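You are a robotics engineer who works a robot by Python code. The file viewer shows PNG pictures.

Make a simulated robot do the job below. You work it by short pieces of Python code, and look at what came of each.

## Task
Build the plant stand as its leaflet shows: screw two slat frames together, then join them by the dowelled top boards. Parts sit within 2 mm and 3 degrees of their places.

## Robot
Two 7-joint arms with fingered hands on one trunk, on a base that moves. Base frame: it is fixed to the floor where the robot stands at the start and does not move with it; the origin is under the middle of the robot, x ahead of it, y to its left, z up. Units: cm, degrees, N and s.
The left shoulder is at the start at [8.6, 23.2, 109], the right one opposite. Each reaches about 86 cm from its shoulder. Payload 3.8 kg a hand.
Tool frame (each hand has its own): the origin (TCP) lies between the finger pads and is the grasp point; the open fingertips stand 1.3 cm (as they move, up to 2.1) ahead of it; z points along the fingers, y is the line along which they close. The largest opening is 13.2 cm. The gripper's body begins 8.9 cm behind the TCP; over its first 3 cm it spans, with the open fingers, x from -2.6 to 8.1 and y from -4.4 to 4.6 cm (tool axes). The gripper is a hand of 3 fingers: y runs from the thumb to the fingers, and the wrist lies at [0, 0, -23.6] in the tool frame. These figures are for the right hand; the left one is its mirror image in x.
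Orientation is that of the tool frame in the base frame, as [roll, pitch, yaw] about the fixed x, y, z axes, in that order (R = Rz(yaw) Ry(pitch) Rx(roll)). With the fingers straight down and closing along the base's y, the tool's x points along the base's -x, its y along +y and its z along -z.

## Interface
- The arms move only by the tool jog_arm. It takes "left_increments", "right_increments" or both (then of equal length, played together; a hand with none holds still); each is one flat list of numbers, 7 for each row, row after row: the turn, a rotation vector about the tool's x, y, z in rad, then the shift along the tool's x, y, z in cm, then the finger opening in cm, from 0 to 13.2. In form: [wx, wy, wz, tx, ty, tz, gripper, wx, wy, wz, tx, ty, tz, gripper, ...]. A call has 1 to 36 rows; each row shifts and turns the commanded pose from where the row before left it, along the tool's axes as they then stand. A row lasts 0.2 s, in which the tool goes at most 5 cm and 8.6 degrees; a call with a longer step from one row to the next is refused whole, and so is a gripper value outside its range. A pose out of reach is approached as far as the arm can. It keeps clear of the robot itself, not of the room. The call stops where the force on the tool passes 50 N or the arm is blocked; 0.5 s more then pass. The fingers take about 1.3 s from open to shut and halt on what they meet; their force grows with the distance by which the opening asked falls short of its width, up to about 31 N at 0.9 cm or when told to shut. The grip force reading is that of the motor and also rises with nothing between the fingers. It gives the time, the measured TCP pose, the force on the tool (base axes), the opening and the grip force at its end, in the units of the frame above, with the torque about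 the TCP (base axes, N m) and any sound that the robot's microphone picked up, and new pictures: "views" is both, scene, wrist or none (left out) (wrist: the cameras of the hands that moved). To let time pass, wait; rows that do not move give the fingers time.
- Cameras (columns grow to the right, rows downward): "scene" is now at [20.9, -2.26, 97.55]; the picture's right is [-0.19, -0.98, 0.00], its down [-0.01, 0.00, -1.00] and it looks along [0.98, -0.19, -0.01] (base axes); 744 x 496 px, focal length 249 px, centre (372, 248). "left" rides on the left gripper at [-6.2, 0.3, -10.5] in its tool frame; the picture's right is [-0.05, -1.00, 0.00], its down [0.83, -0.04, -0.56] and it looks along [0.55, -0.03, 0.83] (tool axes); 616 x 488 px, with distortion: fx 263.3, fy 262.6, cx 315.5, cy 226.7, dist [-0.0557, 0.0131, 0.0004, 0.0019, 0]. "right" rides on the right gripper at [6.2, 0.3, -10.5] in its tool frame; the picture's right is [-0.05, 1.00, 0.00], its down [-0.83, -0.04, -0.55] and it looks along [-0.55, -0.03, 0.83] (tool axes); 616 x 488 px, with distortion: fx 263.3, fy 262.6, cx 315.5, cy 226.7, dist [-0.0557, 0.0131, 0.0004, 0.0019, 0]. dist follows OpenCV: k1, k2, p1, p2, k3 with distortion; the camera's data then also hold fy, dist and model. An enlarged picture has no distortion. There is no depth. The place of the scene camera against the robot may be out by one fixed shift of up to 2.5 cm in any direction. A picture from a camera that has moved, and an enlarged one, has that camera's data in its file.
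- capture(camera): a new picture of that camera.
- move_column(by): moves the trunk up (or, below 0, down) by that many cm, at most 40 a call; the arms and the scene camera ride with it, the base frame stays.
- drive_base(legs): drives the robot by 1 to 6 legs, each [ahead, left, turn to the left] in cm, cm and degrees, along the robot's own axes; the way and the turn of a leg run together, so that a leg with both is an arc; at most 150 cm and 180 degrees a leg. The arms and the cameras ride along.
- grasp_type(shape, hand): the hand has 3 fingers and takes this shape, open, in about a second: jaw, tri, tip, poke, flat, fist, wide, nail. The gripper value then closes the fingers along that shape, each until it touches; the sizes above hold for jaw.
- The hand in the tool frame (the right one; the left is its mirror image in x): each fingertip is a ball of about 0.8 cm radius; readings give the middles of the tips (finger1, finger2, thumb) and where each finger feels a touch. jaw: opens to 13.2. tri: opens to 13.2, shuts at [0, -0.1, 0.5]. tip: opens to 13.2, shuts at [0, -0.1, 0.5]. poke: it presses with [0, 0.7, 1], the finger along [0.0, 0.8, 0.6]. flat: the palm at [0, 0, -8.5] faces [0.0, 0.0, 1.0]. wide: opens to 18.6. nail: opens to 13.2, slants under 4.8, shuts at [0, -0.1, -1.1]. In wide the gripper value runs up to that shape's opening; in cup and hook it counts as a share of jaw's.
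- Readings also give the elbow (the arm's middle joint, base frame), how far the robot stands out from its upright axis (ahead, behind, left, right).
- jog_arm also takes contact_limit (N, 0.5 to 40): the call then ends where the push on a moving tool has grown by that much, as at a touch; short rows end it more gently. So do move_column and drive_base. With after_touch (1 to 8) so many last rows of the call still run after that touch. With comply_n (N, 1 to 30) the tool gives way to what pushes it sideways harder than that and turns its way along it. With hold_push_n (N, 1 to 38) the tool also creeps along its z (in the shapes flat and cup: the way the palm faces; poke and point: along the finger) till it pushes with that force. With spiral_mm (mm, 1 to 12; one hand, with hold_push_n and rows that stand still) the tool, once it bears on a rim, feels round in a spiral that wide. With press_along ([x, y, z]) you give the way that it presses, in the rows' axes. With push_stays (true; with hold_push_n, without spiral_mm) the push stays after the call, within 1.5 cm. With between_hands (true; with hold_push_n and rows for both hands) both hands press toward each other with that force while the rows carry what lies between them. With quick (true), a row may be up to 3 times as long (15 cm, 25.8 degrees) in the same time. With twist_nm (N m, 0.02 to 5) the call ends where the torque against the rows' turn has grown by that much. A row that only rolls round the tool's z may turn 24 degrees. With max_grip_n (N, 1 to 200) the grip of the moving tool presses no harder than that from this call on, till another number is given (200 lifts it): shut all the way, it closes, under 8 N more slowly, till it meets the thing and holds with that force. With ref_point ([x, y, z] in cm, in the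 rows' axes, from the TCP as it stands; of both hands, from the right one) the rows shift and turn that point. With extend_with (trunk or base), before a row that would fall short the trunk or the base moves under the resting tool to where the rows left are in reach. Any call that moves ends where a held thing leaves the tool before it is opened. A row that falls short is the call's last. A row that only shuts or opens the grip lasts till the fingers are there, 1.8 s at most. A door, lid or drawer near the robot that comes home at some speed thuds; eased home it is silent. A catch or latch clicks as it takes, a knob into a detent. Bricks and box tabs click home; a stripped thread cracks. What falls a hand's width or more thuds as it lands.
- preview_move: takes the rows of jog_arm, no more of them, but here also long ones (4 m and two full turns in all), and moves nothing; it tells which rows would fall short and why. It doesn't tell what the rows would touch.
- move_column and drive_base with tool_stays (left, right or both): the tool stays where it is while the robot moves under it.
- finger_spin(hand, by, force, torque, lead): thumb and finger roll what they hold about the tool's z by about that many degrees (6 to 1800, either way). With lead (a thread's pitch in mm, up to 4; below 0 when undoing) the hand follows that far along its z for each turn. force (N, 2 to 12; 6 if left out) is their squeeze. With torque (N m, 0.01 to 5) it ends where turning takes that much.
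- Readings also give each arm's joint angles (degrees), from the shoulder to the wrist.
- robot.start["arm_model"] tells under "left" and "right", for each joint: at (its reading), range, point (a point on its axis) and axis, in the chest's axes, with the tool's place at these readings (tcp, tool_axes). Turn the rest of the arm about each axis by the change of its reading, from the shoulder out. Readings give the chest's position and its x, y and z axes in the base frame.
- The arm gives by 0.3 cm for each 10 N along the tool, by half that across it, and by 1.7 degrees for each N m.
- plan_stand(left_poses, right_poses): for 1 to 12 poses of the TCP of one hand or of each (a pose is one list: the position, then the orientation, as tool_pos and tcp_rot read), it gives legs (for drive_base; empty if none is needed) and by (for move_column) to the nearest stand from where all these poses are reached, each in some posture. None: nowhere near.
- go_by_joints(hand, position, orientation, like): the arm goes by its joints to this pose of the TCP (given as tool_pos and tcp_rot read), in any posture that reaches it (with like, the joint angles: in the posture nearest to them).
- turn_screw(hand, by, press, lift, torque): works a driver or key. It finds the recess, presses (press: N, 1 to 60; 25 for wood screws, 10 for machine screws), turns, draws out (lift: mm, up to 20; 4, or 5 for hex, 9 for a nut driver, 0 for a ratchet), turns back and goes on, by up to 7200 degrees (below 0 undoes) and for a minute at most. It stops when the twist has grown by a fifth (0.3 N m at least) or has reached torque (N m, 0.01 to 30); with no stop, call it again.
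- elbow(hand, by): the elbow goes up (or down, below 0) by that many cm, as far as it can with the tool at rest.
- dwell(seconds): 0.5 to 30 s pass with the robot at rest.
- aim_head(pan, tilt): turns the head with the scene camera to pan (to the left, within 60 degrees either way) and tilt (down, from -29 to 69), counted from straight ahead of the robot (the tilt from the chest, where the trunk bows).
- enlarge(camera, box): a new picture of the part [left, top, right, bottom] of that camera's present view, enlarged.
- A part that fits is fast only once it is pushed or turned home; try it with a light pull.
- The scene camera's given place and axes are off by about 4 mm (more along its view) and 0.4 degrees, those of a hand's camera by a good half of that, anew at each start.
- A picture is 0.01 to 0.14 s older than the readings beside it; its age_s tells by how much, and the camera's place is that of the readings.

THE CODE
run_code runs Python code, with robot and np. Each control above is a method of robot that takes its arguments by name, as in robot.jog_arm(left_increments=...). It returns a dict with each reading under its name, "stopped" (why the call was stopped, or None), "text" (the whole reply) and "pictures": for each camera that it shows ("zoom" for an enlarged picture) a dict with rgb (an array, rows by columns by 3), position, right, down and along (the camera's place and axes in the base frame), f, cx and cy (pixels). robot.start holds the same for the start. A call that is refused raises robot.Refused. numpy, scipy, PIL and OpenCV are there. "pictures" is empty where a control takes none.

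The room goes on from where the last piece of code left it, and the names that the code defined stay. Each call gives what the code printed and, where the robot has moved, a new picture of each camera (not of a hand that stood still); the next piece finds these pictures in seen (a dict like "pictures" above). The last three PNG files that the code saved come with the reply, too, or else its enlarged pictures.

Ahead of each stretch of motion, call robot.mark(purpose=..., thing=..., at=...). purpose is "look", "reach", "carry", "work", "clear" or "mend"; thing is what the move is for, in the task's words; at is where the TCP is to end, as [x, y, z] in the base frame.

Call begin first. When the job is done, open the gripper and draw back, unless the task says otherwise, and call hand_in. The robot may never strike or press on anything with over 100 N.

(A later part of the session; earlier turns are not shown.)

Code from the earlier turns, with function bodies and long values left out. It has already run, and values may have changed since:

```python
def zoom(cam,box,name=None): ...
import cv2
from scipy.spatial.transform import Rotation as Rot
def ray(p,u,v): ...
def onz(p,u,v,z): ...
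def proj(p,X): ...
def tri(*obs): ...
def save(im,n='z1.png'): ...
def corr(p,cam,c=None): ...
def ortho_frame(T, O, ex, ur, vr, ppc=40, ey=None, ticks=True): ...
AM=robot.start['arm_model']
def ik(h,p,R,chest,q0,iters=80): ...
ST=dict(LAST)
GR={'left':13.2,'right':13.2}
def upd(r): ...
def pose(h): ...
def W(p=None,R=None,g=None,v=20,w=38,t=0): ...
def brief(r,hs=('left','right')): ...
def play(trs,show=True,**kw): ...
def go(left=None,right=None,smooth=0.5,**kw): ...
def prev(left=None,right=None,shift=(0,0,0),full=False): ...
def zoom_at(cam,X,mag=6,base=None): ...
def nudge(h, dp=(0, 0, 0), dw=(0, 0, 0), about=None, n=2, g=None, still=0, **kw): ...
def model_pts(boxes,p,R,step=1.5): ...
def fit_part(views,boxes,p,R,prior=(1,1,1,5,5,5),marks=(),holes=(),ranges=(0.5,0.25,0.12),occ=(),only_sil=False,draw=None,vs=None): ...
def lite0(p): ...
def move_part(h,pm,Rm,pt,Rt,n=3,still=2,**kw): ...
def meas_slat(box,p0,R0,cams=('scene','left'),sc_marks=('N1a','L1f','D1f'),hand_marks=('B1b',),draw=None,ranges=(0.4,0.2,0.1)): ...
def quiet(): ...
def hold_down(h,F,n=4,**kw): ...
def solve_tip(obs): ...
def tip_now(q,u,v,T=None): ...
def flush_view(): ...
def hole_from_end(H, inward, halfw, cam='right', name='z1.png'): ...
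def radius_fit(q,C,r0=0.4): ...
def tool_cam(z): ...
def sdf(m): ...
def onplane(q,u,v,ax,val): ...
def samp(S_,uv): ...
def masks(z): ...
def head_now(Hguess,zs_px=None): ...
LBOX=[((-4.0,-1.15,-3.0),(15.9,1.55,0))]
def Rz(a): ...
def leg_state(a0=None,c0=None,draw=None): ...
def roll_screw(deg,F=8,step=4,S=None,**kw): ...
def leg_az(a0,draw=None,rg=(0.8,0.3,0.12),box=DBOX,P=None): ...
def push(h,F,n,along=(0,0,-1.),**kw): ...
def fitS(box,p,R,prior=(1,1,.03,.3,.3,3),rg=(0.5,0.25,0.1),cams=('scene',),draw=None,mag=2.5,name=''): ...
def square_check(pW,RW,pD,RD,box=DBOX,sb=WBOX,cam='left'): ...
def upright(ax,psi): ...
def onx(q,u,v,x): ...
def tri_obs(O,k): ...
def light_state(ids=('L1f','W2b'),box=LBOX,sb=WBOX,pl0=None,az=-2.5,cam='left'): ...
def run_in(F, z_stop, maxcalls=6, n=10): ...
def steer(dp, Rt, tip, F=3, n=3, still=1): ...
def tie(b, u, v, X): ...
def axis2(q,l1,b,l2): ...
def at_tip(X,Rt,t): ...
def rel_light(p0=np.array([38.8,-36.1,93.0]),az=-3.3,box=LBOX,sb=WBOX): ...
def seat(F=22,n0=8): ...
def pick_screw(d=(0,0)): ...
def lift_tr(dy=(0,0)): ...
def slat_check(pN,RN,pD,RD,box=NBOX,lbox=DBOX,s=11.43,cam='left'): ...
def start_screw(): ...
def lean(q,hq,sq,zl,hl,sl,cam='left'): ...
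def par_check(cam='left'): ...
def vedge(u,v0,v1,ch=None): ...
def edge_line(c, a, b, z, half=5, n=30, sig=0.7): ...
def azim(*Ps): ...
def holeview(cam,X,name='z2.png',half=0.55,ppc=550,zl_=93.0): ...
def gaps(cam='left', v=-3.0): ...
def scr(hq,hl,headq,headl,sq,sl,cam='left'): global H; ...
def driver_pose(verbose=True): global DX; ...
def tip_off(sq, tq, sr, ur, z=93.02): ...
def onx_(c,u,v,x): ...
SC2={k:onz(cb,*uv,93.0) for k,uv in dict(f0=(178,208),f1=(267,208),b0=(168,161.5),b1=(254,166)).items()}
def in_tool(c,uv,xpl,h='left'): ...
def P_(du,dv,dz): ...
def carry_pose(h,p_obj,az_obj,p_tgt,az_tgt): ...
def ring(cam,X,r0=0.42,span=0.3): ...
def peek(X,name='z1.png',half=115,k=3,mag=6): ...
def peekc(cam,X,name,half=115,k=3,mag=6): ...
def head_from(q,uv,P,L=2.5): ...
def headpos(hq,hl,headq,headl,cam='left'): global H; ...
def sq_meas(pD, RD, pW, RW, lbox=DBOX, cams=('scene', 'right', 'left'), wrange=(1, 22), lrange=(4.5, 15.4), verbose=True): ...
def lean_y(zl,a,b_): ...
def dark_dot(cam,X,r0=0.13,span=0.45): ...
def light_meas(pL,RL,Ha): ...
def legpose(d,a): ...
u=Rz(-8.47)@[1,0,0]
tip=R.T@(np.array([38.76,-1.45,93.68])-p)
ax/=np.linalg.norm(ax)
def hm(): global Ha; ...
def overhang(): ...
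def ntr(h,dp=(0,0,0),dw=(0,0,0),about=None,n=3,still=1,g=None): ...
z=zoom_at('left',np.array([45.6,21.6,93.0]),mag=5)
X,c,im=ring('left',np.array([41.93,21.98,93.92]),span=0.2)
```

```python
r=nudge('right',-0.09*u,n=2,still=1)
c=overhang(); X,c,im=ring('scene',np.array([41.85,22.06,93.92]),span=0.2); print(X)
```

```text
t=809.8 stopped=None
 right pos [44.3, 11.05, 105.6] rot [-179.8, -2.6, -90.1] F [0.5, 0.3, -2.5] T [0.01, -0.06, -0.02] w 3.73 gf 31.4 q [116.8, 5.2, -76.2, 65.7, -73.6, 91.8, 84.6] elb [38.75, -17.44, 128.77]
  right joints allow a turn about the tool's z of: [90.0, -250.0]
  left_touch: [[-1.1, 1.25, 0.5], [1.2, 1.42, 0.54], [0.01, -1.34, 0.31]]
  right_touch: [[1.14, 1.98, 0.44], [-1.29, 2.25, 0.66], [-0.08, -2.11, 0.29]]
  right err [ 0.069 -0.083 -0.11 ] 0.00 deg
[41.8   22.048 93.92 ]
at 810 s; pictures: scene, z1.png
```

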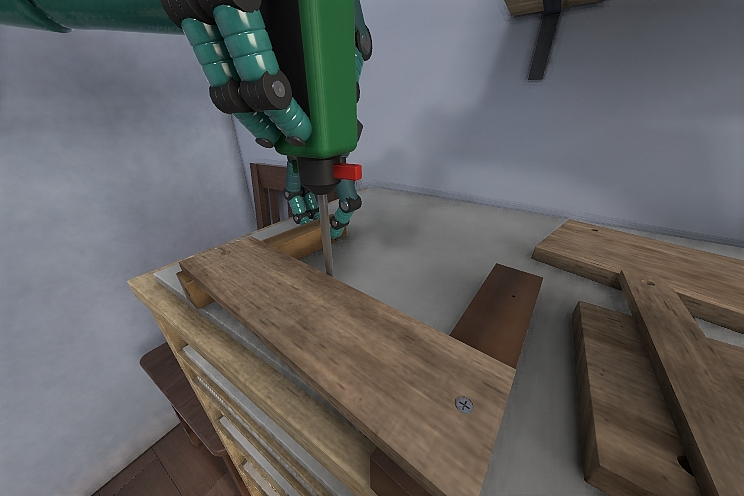

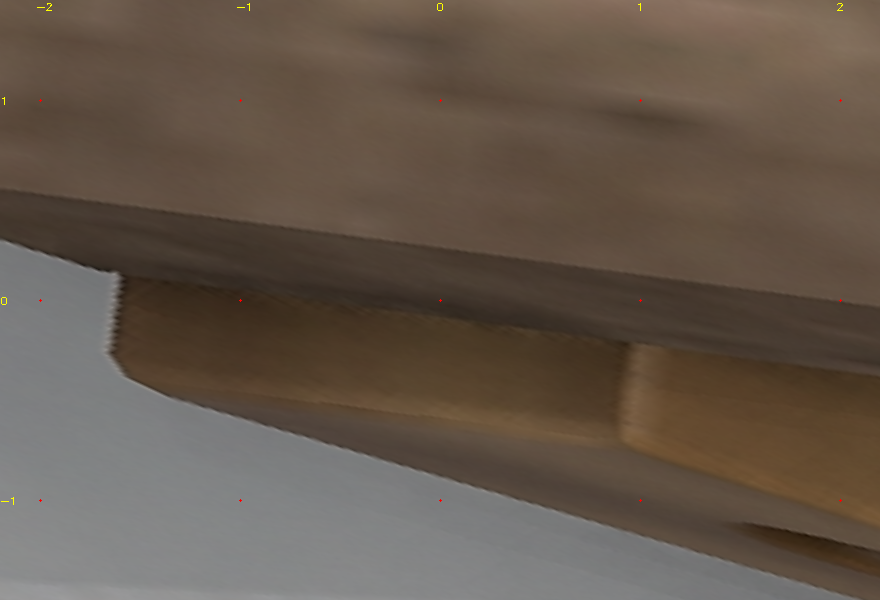

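```python
print(SC2)
p,R=pose('right'); Ru=upright(ax,270)
tgt=at_tip([65.0,-48.25,93.0+0.9],Ru,tip)
wr=[W(p+0.8*u+[0,0,0.6],R,v=8),W(p+2.0*u+[0,-1,4.5],Ru,v=16),W([53.5,-42,110.5],Ru,v=24),W([58,-48.2,109.5],Ru,v=20),W(tgt+[0,0,1.5],Ru,v=16),W(tgt,Ru,v=6)]
prev(right=wr)
```

```text
{'f0': array([ 62.014, -45.221,  93.   ]), 'f1': array([ 62.024, -48.139,  93.   ]), 'b0': array([ 65.298, -45.268,  93.   ]), 'b1': array([ 64.963, -48.298,  93.   ])}
every row is in reach
right fingertips at the last pose, as now bent (base frame): [[62.7, -49.5, 106.5], [62.5, -47.1, 106.3], [67.8, -48.3, 106.5]]
at 810 s; pictures: scene
```

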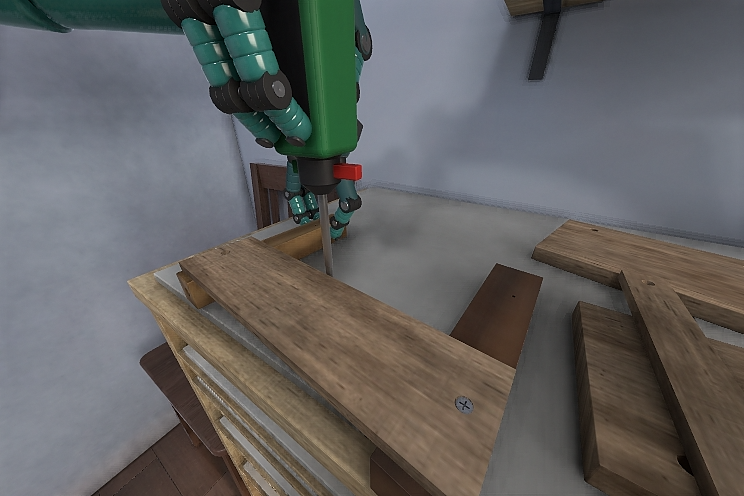

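```python
pW2=np.array([41.85,22.03,93.92]); RW2=Rz(-97.45); pL2=np.array([41.85,22.03,93.0]); RL2=Rz(-7.4)
o=sq_meas(pL2,RL2,pW2,RW2,lbox=LBOX,cams=('scene',))
o=sq_meas(pL2+[0.1,0,0],RL2,pW2+[0.25,0,0],Rz(-96.9),lbox=LBOX,cams=('left',))
X,c=dark_dot('scene',np.array([38.76,-1.45,93.0])+Rz(-7.5)@[11.43,0,0]); print('dark foot',X)
X2,c=dark_dot('left',np.array([53.2,20.55,93.0])); print('light foot',X2,np.linalg.norm(X2-X))
X1,c,im=ring('scene',np.array([38.76,-1.45,93.92]),span=0.2); print('screw1',X1)
```

```text
scene {'L0': (-7.36, 5.8, 0.004, 0.1), 'L1': (-7.4, 5.8, 0.002, -0.02), 'W0': (82.34, 20.9, 0.001, -0.1), 'W1': (82.3, 21.0, 0.002, -0.09)}
left {'L0': (-7.49, 10.9, 0.002, 0.04), 'L1': (-7.47, 8.8, 0.002, -0.04), 'W0': (82.4, 21.2, 0.004, -0.1), 'W1': (82.41, 18.2, 0.004, -0.2)}
dark foot [49.972 -2.992 93.   ]
light foot [53.32 20.57 93.  ] 23.798560357486775
screw1 [38.62  -1.432 93.92 ]
at 810 s; pictures: 2977_zoom.png, 2979_zoom.png, 2981_zoom.png
```

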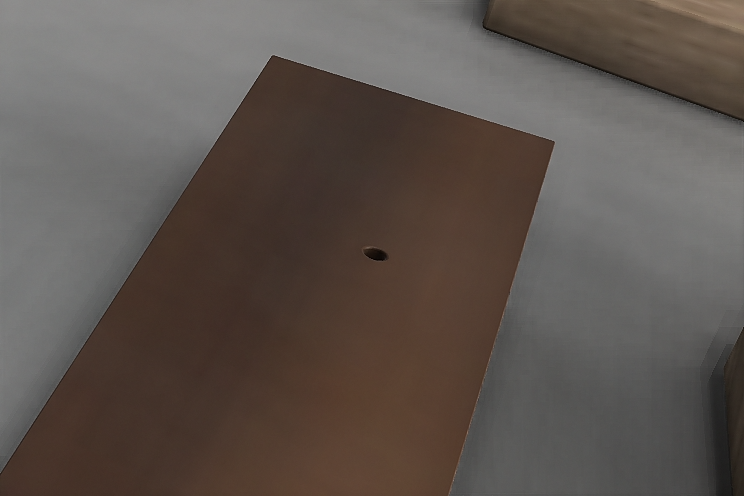

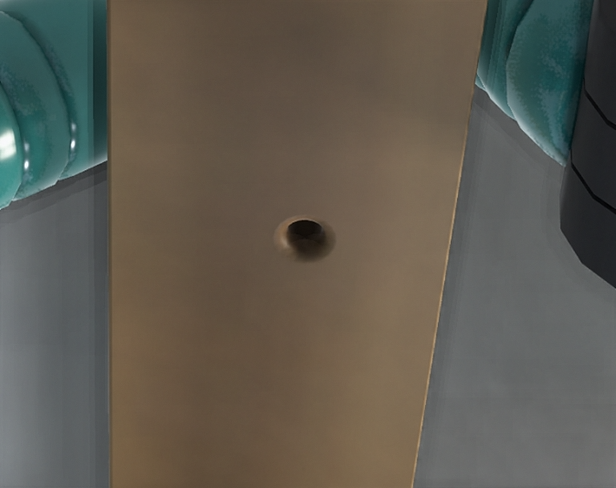

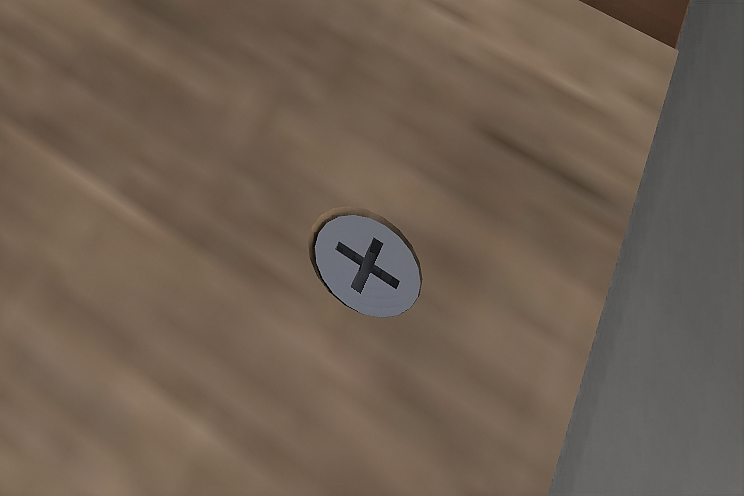

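```python
robot.mark(purpose='reach',thing='screw for frame 2',at=list(map(float,tgt)))
pl,Rl=pose('left')
r=go(right=wr,left=[W(pl,Rl,g=0,t=0.6),W(pl,Rl,g=5.5,t=0.8)])
r=upd(robot.aim_head(pan=-14,tilt=20))
p,R=pose('right'); T=p+R@tip; print('tip',T)
q=peek(T-[0,0,0.4],'z1.png',half=60,k=6)
zr=zoom('right',[262,85,365,166],'z2.png')
print(proj(q,T),proj(corr(zr,'right'),np.array([T,T+[0,0,2],SC2['b1']])))
```

```text
t=815.3 stopped=None
 left pos [55.01, 20.45, 92.27] rot [-179.8, -0.2, 173.6] F [0.2, -0.4, -0.1] T [0.0, 0.03, -0.01] w 5.43 gf 0.1 q [68.3, 64.4, -58.6, 97.0, -95.2, 89.8, -50.7] elb [32.16, 39.83, 116.26]
 right pos [65.23, -48.18, 107.01] rot [179.5, -2.4, -89.9] F [-0.3, 0.3, -3.8] T [0.02, 0.02, 0.0] w 3.73 gf 30.9 q [94.9, 61.9, -75.2, 51.6, -84.7, 98.6, 10.2] elb [35.62, -49.84, 126.2]
  left joints allow a turn about the tool's z of: [120.0, -220.0]
  right joints allow a turn about the tool's z of: [160.0, -180.0]
  right_touch: [[1.12, 1.98, 0.54], [-1.24, 2.26, 0.63], [0.0, -2.17, 0.32]]
  left err [ 0.   -0.02  0.03] 0.10 deg
  right err [ 0.102  0.077 -0.13 ] 0.45 deg
tip [ 65.01  -48.147  93.782]
[[381.803 284.497]] [[327.058 346.319]
 [327.839 380.245]
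 [329.291 324.372]]
at 817 s; pictures: scene, right, left, z1.png, z2.png
```

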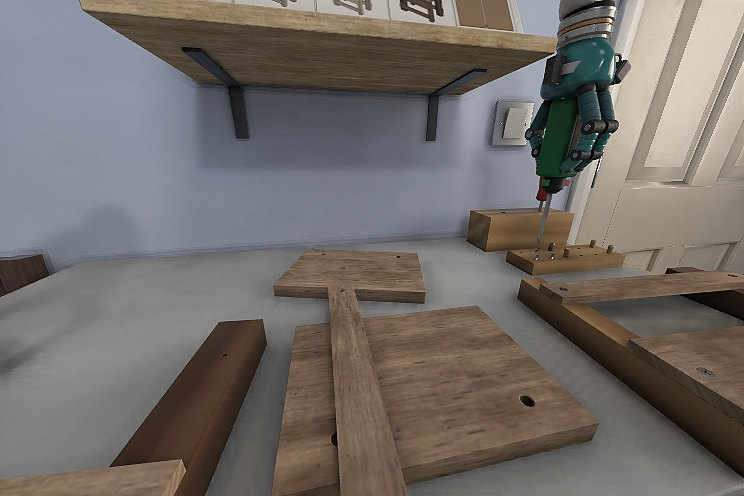

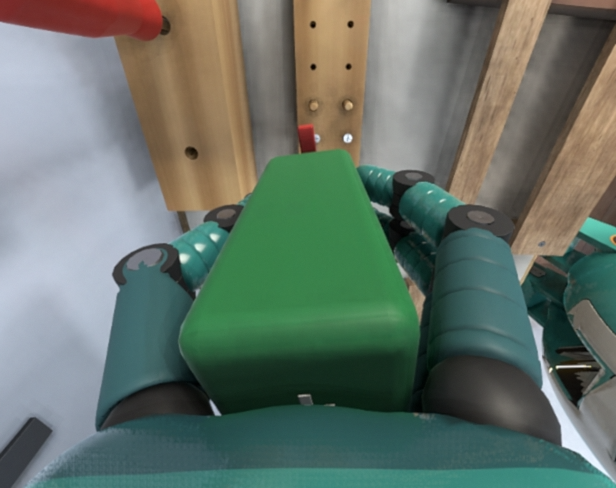

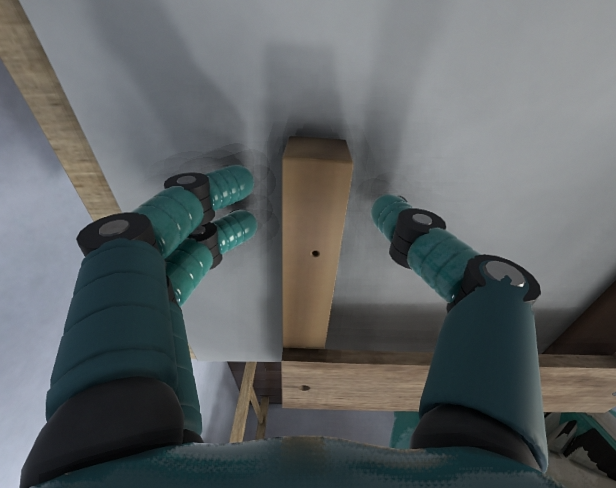

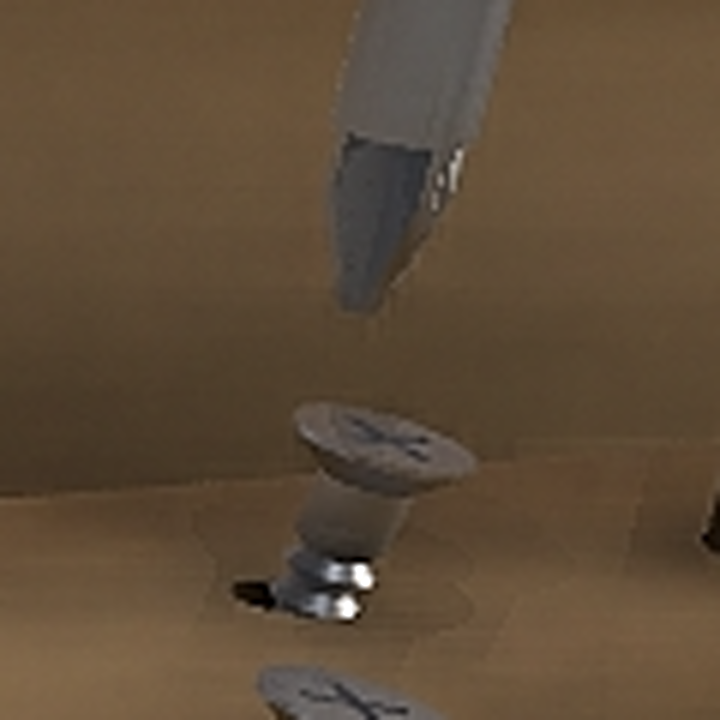

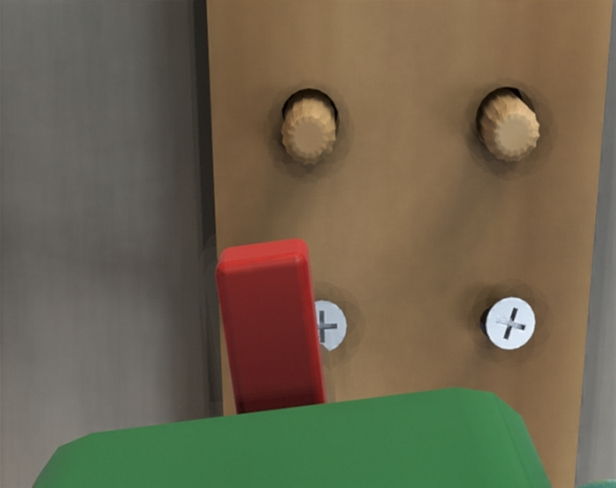

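```python
im=np.mean([zoom('right',[262,85,365,166])['rgb'].astype(np.float32) for i in range(3)],0)
cr=im[280:420,270:410]; cr=((cr-cr.min())/(np.percentile(cr,99)-cr.min())).clip(0,1)*255
save(cv2.resize(cr.astype(np.uint8),None,fx=6,fy=6,interpolation=cv2.INTER_CUBIC),'z3.png')
b=corr(zr,'right'); S,e=tri((q,385,440),(b,322,326)); print(S,e)
qq=tie(q,385,440,S); o,d=ray(qq,358,312); 
for zz in (93.5,93.6,93.7,93.8): 
    X=onz(qq,358,312,zz); print(zz,X-S,proj(tie(b,322,326,S),X))
```

```text
[ 65.029 -48.318  92.992] [0.065, 0.065]
93.5 [ 0.408 -0.12   0.508] [[295.278 327.126]]
93.6 [0.174 0.149 0.608] [[311.357 345.651]]
93.7 [-0.06   0.417  0.708] [[327.371 364.1  ]]
93.8 [-0.294  0.686  0.808] [[343.321 382.476]]
at 817 s; pictures: z3.png
```

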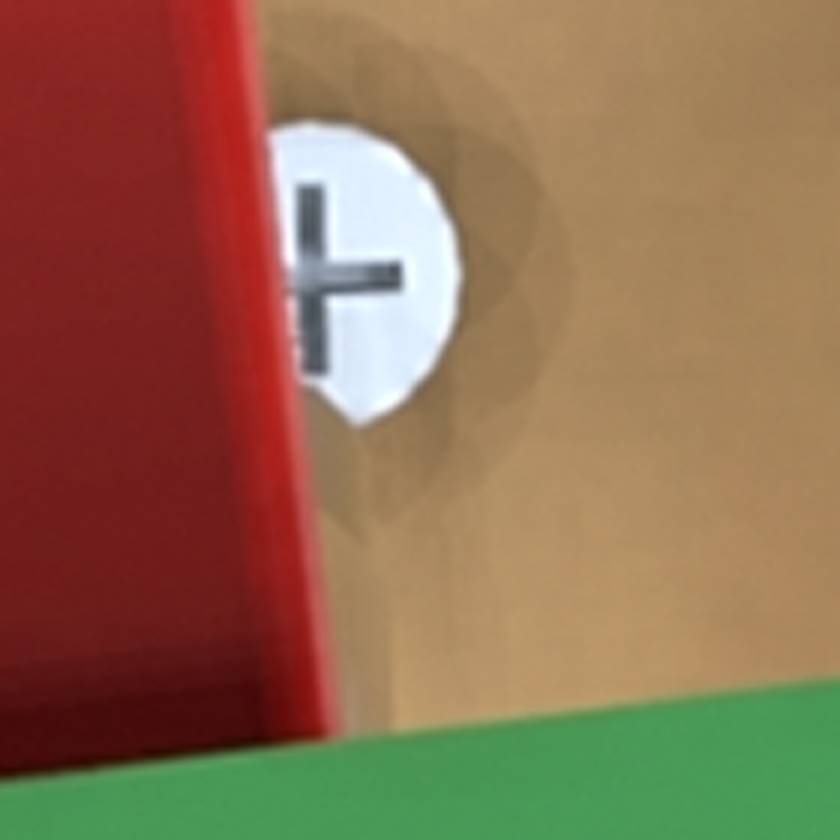

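```python
p,R=pose('right'); T=S+[0.19,0.13,0.59]; tip=R.T@(T-p); print(tip)
tr=[(p,R,0),(p+[-0.12,-0.08,-0.1],R,0),(p+[-0.19,-0.13,-0.25],R,0),(p+[-0.19,-0.13,-0.42],R,0),(p+[-0.19,-0.13,-0.42],R,0)]
r=play({'right':tr})
p,R=pose('right'); print(p+R@tip-S)
q=peek(S+[0,0,0.2],'z1.png',half=60,k=6)
im=np.mean([zoom('right',[262,85,365,166])['rgb'].astype(np.float32) for i in range(2)],0)
cr=im[280:420,270:410]; save(cv2.resize(cr.astype(np.uint8),None,fx=6,fy=6,interpolation=cv2.INTER_CUBIC),'z3.png')
```

```text
[-0.575 -0.106 13.426]
t=817.7 stopped=None
 right pos [65.12, -48.5, 106.5] rot [179.5, -2.4, -89.9] F [0.2, -0.5, -2.8] T [0.02, 0.0, -0.01] w 3.69 gf 31.1 q [94.4, 62.4, -75.2, 52.2, -84.7, 98.1, 10.3] elb [35.55, -49.85, 126.23]
  right joints allow a turn about the tool's z of: [160.0, -180.0]
  right_touch: [[1.17, 2.0, 0.51], [-1.16, 2.22, 0.65], [-0.04, -2.08, 0.27]]
  right err [ 0.08 -0.17 -0.1 ] 0.00 deg
[ 0.08 -0.17  0.07]
at 818 s; pictures: scene, right, z1.png, z3.png
```

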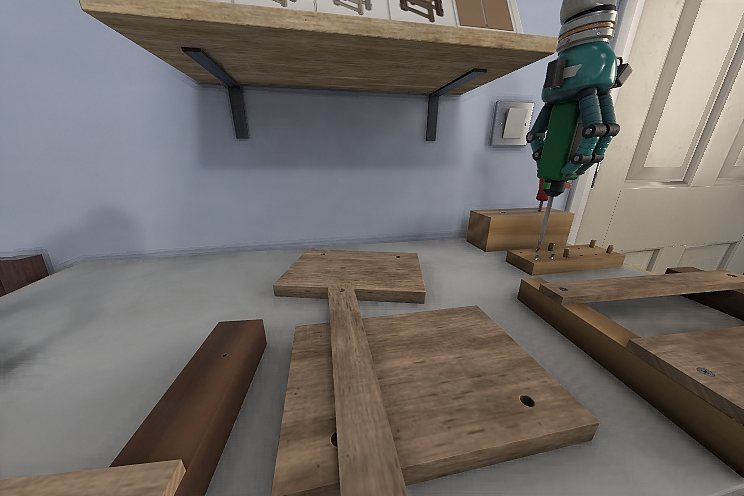

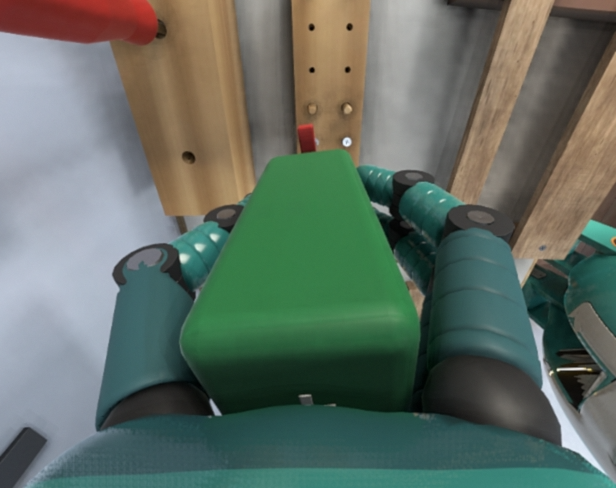

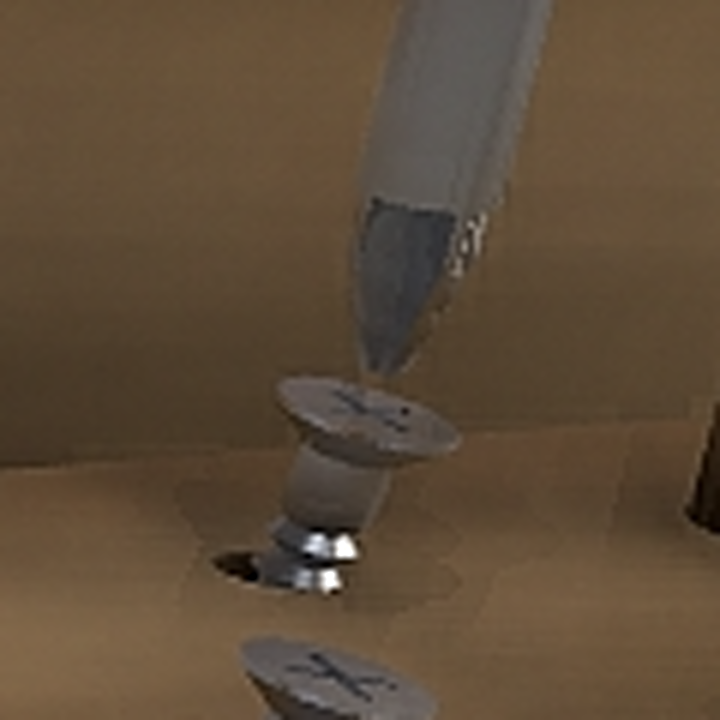

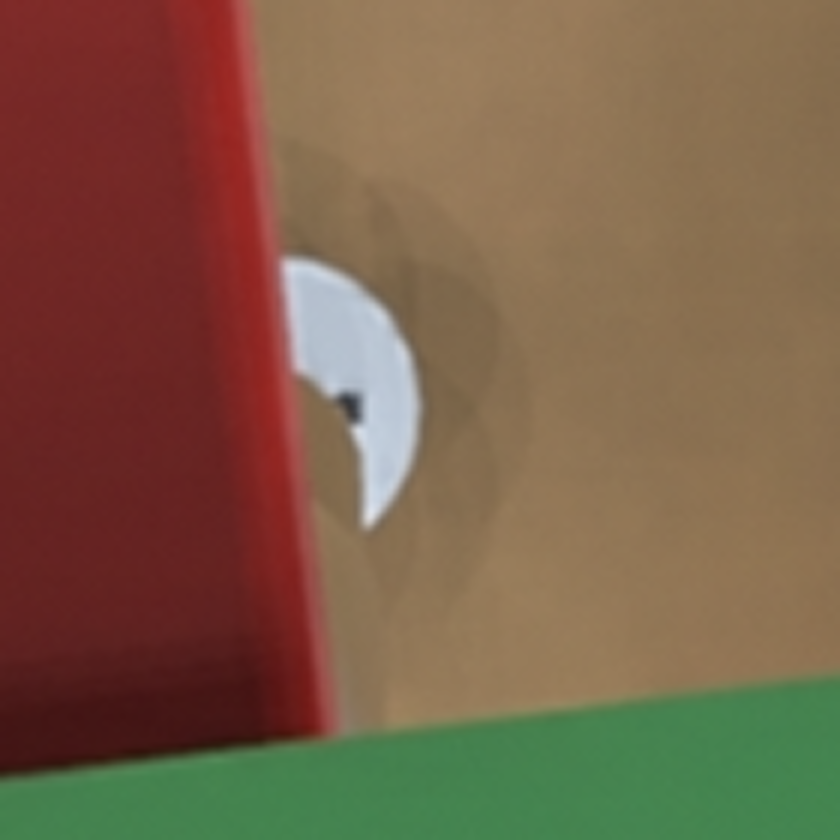

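```python
robot.mark(purpose='reach',thing='screw for frame 2',at=[65.05,-48.35,106.2])
r=nudge('right',(-0.07,0.13,0.03),n=1,still=1)
p,R=pose('right'); print(p+R@tip-S)
r=push('right',7.5,4); p,R=pose('right'); print(p+R@tip-S,r['right_force'],r['right_wrist_torque'])
q=peek(S+[0,0,0.2],'z1.png',half=60,k=6)
```

```text
t=818.3 stopped=None
 right pos [64.81, -48.25, 106.37] rot [179.6, -2.4, -89.9] F [-0.2, 0.1, -3.7] T [0.0, 0.0, 0.02] w 3.69 gf 30.9 q [94.3, 62.6, -75.1, 52.9, -84.6, 98.0, 10.9] elb [35.68, -50.24, 126.08]
  right joints allow a turn about the tool's z of: [160.0, -180.0]
  right_touch: [[1.14, 1.97, 0.56], [-1.17, 2.14, 0.64], [-0.07, -2.13, 0.28]]
  right err [-0.24  0.12 -0.16] 0.10 deg
[-0.207  0.08  -0.06 ]
[-0.16   0.053 -0.4  ] [0.8, -1.2, 4.4] [-0.01, -0.04, -0.01]
at 820 s; pictures: scene, right, z1.png
```

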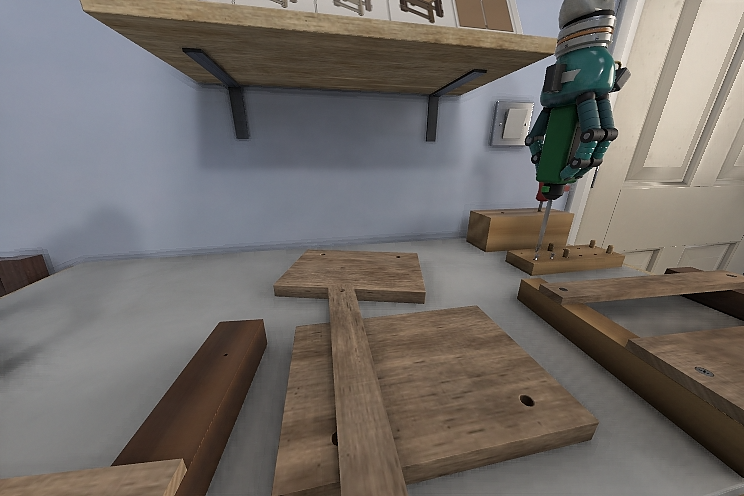

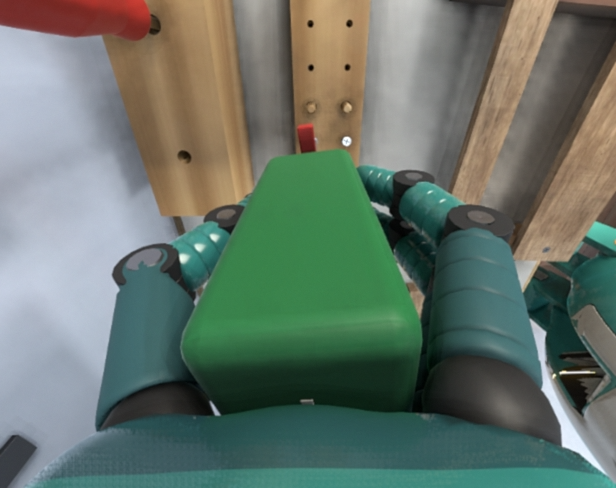

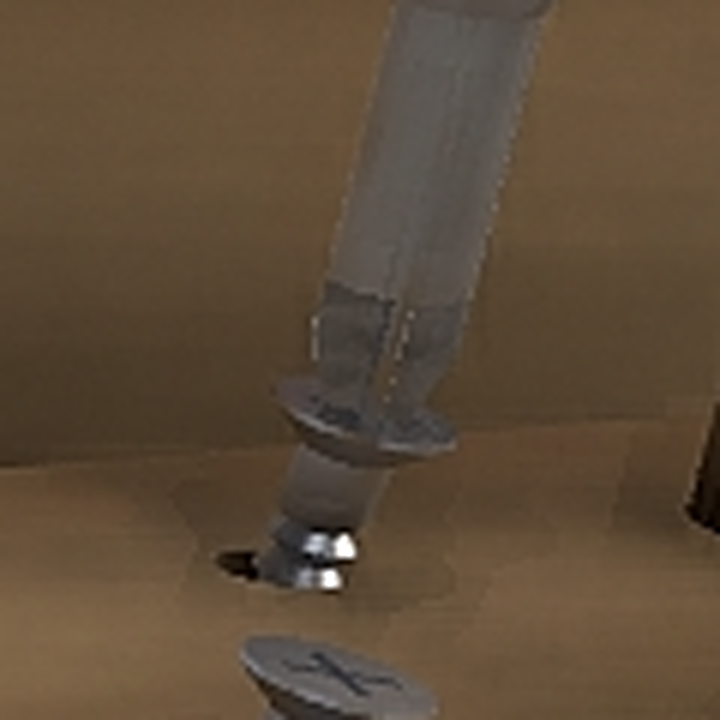

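```python
robot.mark(purpose='carry',thing='screw for frame 2',at=[64.9,-48.3,110.5])
r=play({'right':lift_tr((0.1,-0.1))})
p,R=pose('right'); T=p+R@tip
q=peek(T-[0,0,1],'z1.png',half=90,k=4)
# reach check for the stand at (12,2)
Ru=upright(ax,270)
for X in ([41.85,22.03,96.5],[43.5,22.03,96.5],[53.2,20.55,96.5],[50,-3,96.5],[62,-48.1,94.0],[62,-45.2,97]):
    prev(right=[W(at_tip(X,Ru,tip),Ru)],shift=(3.6,9.6,0))
```

```text
t=821.6 stopped=None
 right pos [65.14, -48.43, 110.26] rot [179.6, -2.4, -90.0] F [0.3, -0.3, -3.3] T [0.02, 0.01, 0.02] w 3.70 gf 30.7 q [98.2, 61.4, -74.9, 48.3, -85.0, 102.0, 8.4] elb [36.29, -48.87, 127.47]
  right joints allow a turn about the tool's z of: [160.0, -180.0]
  right_touch: [[1.11, 2.05, 0.46], [-1.15, 2.2, 0.65], [-0.04, -2.17, 0.27]]
  right err [ 0.23 -0.1  -0.17] 0.30 deg
every row is in reach
right fingertips at the last pose, as now bent (base frame): [[35.5, 11.2, 109.5], [35.3, 13.6, 109.3], [40.6, 12.4, 109.6]]
every row is in reach
right fingertips at the last pose, as now bent (base frame): [[37.1, 11.2, 109.5], [36.9, 13.6, 109.2], [42.2, 12.4, 109.6]]
every row is in reach
right fingertips at the last pose, as now bent (base frame): [[46.8, 9.8, 109.4], [46.6, 12.1, 109.2], [51.9, 11.0, 109.5]]
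every row is in reach
right fingertips at the last pose, as now bent (base frame): [[43.7, -13.8, 109.5], [43.5, -11.4, 109.2], [48.8, -12.6, 109.5]]
every row is in reach
right fingertips at the last pose, as now bent (base frame): [[55.7, -58.9, 106.9], [55.5, -56.5, 106.7], [60.8, -57.7, 107.0]]
every row is in reach
right fingertips at the last pose, as now bent (base frame): [[55.8, -56.0, 109.9], [55.6, -53.6, 109.7], [60.9, -54.8, 110.0]]
at 822 s; pictures: scene, right, z1.png
```

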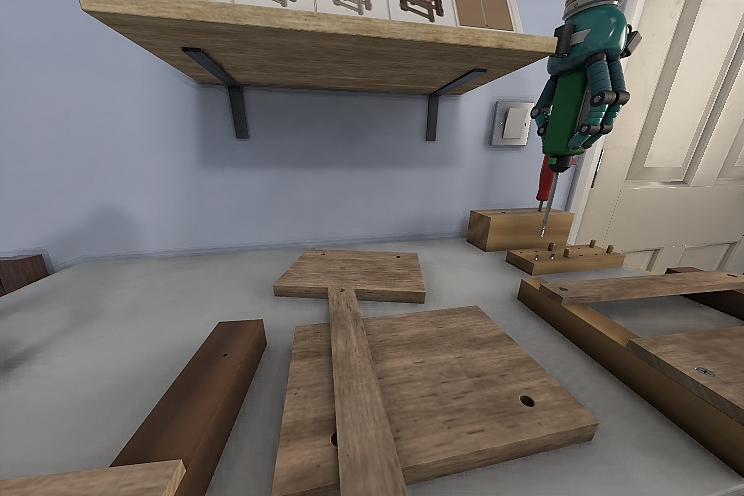

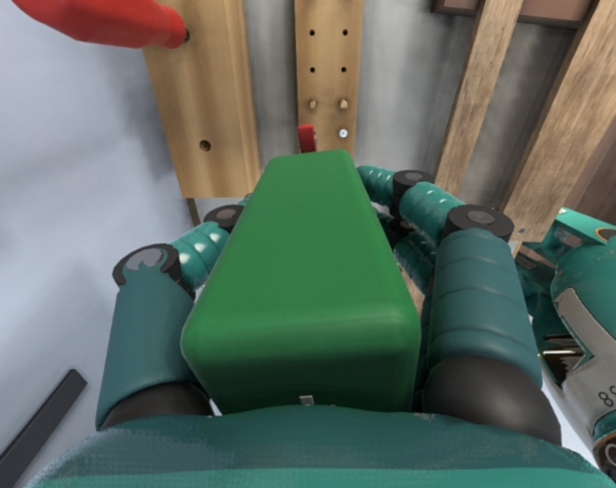

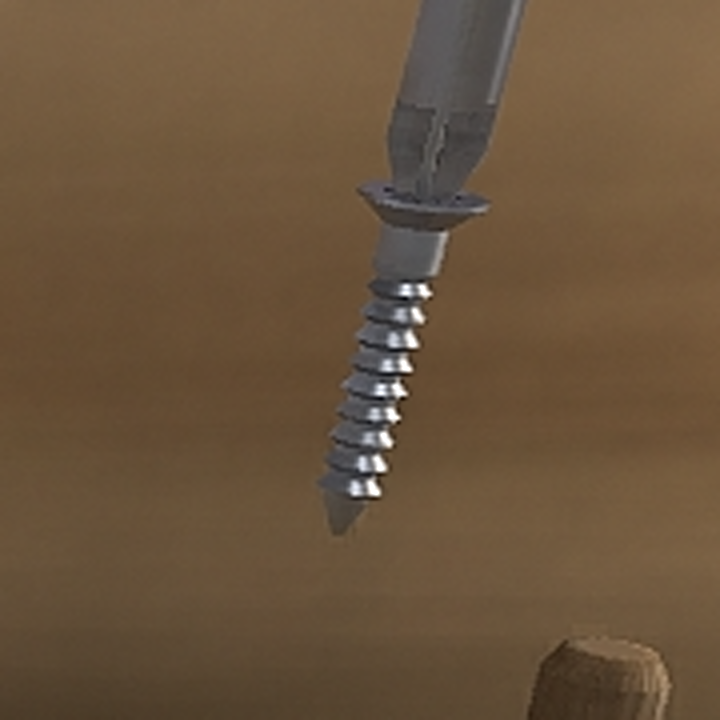

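```python
print(AM['left']['range']); print(AM['right']['range'])
ch=(np.array(ST['chest position'])+[3.6,9.6,0],np.array(ST['chest axes']).T)
pl,Rl=pose('left'); ql=np.array(ST['left_joint angles'])
def segd(P,A,B):
    t=np.clip((P-A)@(B-A)/((B-A)@(B-A)),0,1); return np.linalg.norm(P-A-t*(B-A))
for tilt in(0,10,20,30):
    Rt=Rot.from_rotvec(Rl[:,1]*np.radians(tilt)).as_matrix()@Rl
    q_,E,pts=ik('left',pl,Rt,ch,ql)
    wr_=pl-23.6*Rt[:,2]
    d=[min(segd(np.array([x,22.03,z]),pts[3],wr_) for z in np.arange(108,132)) for x in(41.85,43.5)]
    print(tilt,q_.round(0),round(E,2),'elbow',pts[3].round(1),'wrist',wr_.round(1),np.round(d,1))
```

```text
[[-66.0, 170.0], [-23.0, 147.0], [-147.0, 147.0], [2.0, 144.0], [-164.0, 164.0], [-115.0, 115.0], [-172.0, 172.0]]
[[-66.0, 170.0], [-23.0, 147.0], [-147.0, 147.0], [2.0, 144.0], [-164.0, 164.0], [-115.0, 115.0], [-172.0, 172.0]]
0 [ 71.  56. -60. 106. -97.  92. -33.] 0.0 elbow [ 39.   45.7 115. ] wrist [ 55.1  20.5 115.9] [10.4  9. ]
10 [ 74.  51. -61.  95. -90.  98. -39.] 0.0 elbow [ 40.5  43.4 114.9] wrist [ 59.2  20.1 115.5] [12.3 11. ]
20 [ 76.  46. -63.  83. -85. 105. -44.] 0.0 elbow [ 42.   40.8 114.6] wrist [ 63.1  19.6 114.4] [13.4 12.2]
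30 [ 78.  41. -65.  70. -80. 112. -49.] 0.02 elbow [ 43.4  37.7 114.2] wrist [ 66.8  19.2 112.7] [13.2 12.2]
at 822 s; pictures: none, as the robot has not moved
```

```python
p,R=pose('right'); Ru=upright(ax,270)
Rt=Rot.from_rotvec(Rl[:,1]*np.radians(15)).as_matrix()@Rl
robot.mark(purpose='carry',thing='screw for frame 2',at=[43.7,22.0,110.2])
r=go(right=[W([55,-47.5,110.8],Ru,v=18),W([50,-35,110.8],Ru,v=22),W([44.5,-6,110.8],Ru,v=22)],left=[W(pl+[0.1,0,0.05],Rt,w=15)])
r=upd(robot.drive_base(legs=[[3.4,9.6,0]],tool_stays='left')); brief(r)
r=upd(robot.aim_head(pan=48,tilt=26)); print(ST['robot x, y, heading'])
```

```text
t=826.0 stopped=None
 left pos [55.0, 20.35, 92.39] rot [-179.8, -15.0, 173.1] F [0.0, -0.5, -0.2] T [0.02, 0.0, 0.01] w 5.43 gf 0.1 q [73.8, 55.6, -61.8, 79.4, -88.4, 102.0, -58.2] elb [35.72, 35.58, 115.88]
 right pos [44.21, -6.01, 110.78] rot [179.8, -2.8, -89.9] F [0.0, -0.2, -3.1] T [-0.02, 0.01, -0.02] w 3.69 gf 31.0 q [111.9, 36.2, -71.5, 98.7, -69.9, 95.9, 87.8] elb [40.64, -34.25, 131.66]
  left joints allow a turn about the tool's z of: [110.0, -230.0]
  right joints allow a turn about the tool's z of: [140.0, -260.0]
  right_touch: [[1.05, 2.01, 0.5], [-1.16, 2.19, 0.57], [0.09, -2.09, 0.25]]
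  left err [-0.12 -0.09  0.05] 0.49 deg
  right err [-0.29 -0.01 -0.02] 0.24 deg
t=828.9 stopped=None
 left pos [55.1, 20.18, 92.36] rot [-179.8, -15.0, 173.1] F [0.0, -0.3, -0.1] T [-0.01, 0.06, -0.02] w 5.43 gf 0.1 q [75.2, 48.6, -62.2, 88.7, -87.3, 101.6, -41.9] elb [41.18, 41.64, 114.72]
 right pos [47.61, 3.48, 110.78] rot [180.0, -2.7, -89.8] F [0.0, 0.8, -2.5] T [0.06, 0.03, 0.01] w 3.69 gf 31.0 q [111.9, 36.1, -71.5, 98.7, -69.9, 95.9, 87.8] elb [43.51, -25.14, 131.69]
  right_touch: [[1.07, 2.05, 0.46], [-1.16, 2.23, 0.61], [0.04, -2.01, 0.3]]
[11.29, 1.86, 0.2]
at 831 s; pictures: scene, right, left
```

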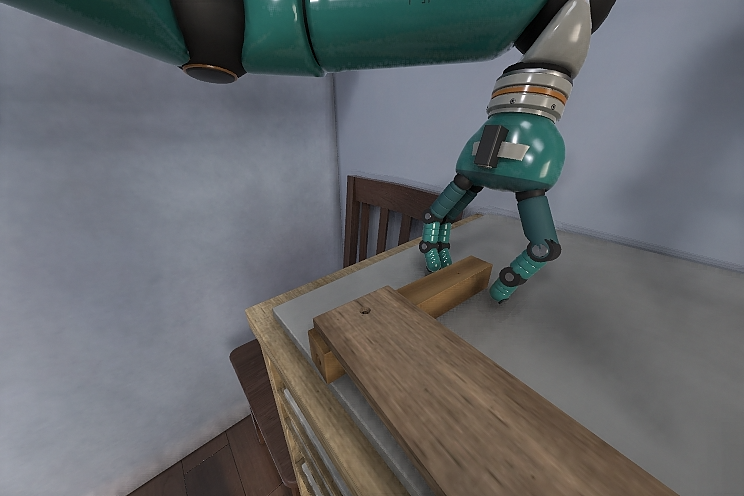

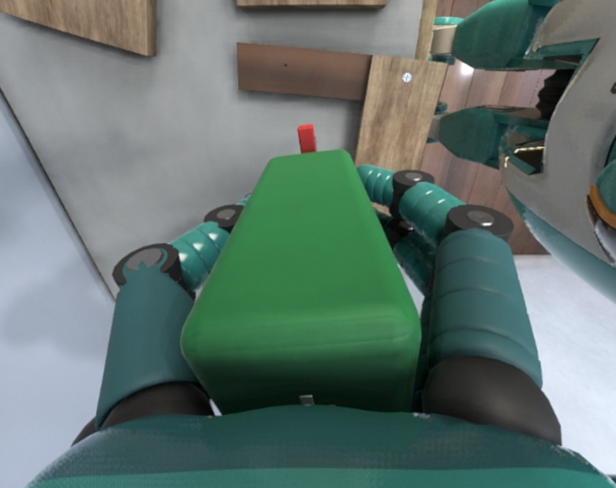

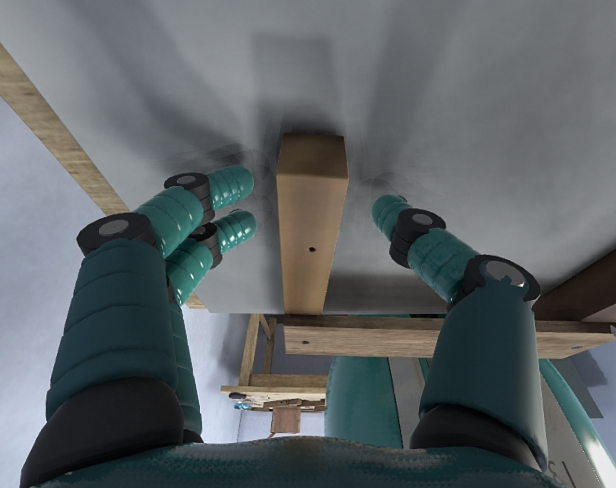

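```python
Hs,c,im=ring('scene',np.array([41.83,22.04,93.92]),span=0.3); print(Hs)
p,R=pose('right'); Ru=upright(ax,270)
pt=tip+2.2*ax
tg=at_tip([41.83+1.6,22.04,94.9],Ru,pt); print(tg)
robot.mark(purpose='carry',thing='screw for frame 2',at=list(map(float,tg)))
r=go(right=[W([44.5,16,110.8],Ru,v=18),W(tg,Ru,v=10)])
Hr=holeview('right',Hs)
p,R=pose('right'); q=peek(p+R@tip-[0,0,1],'z1.png',half=230,k=2)
```

```text
[41.732 21.942 93.92 ]
[ 43.347  22.074 110.538]
t=833.1 stopped=None
 right pos [43.25, 22.21, 110.86] rot [-179.6, -2.7, -89.9] F [0.3, -0.1, -2.9] T [-0.04, -0.03, 0.02] w 3.69 gf 30.7 q [123.1, 4.2, -72.0, 66.2, -69.4, 95.5, 89.2] elb [40.45, -6.43, 131.92]
  right joints allow a turn about the tool's z of: [130.0, -260.0]
  right_touch: [[1.06, 2.0, 0.54], [-1.2, 2.15, 0.56], [0.05, -2.07, 0.3]]
  right err [-0.097  0.136  0.322] 0.52 deg
hole [42.116 21.98  93.92 ] (picture: right = -y, up = +x, dots 1 mm)
at 833 s; pictures: scene, right, z2.png, z1.png
```

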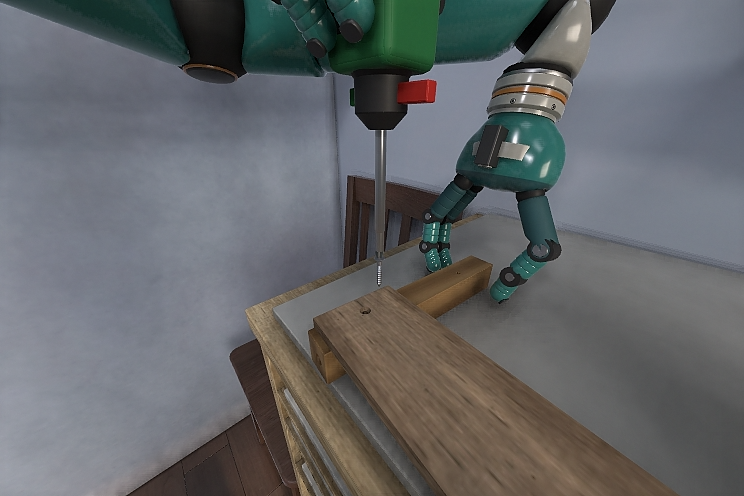

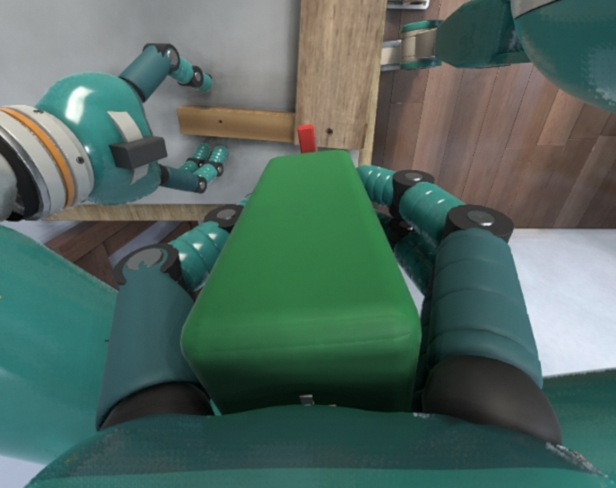

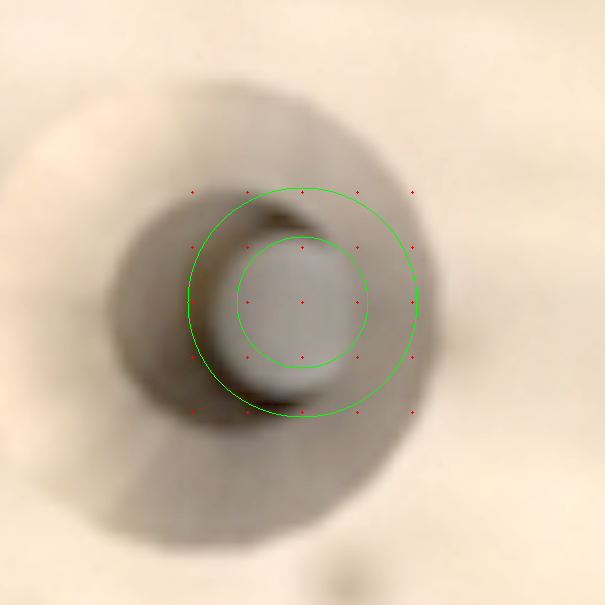

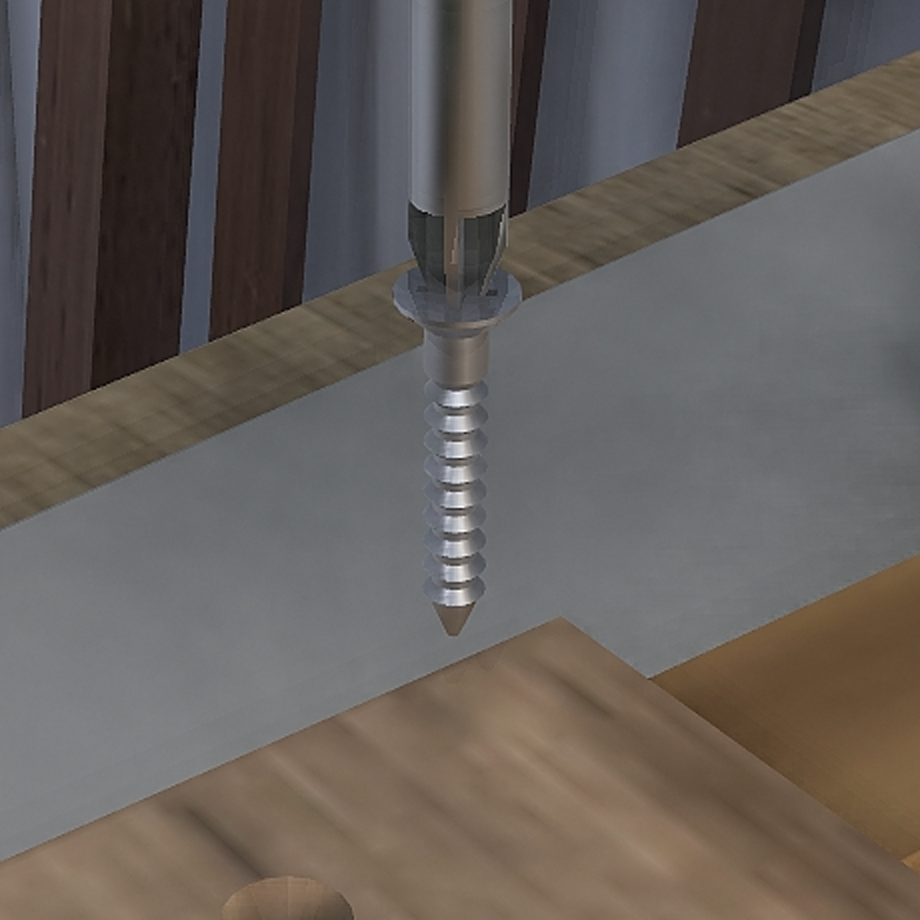

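```python
Xm=np.array([42.5,22.05,95.3])
q=peek(Xm,'z1.png',half=240,k=2)
zl=peekc('left',Xm,'z2.png',half=200,k=2)
```

```text
at 833 s; pictures: z1.png, z2.png
```

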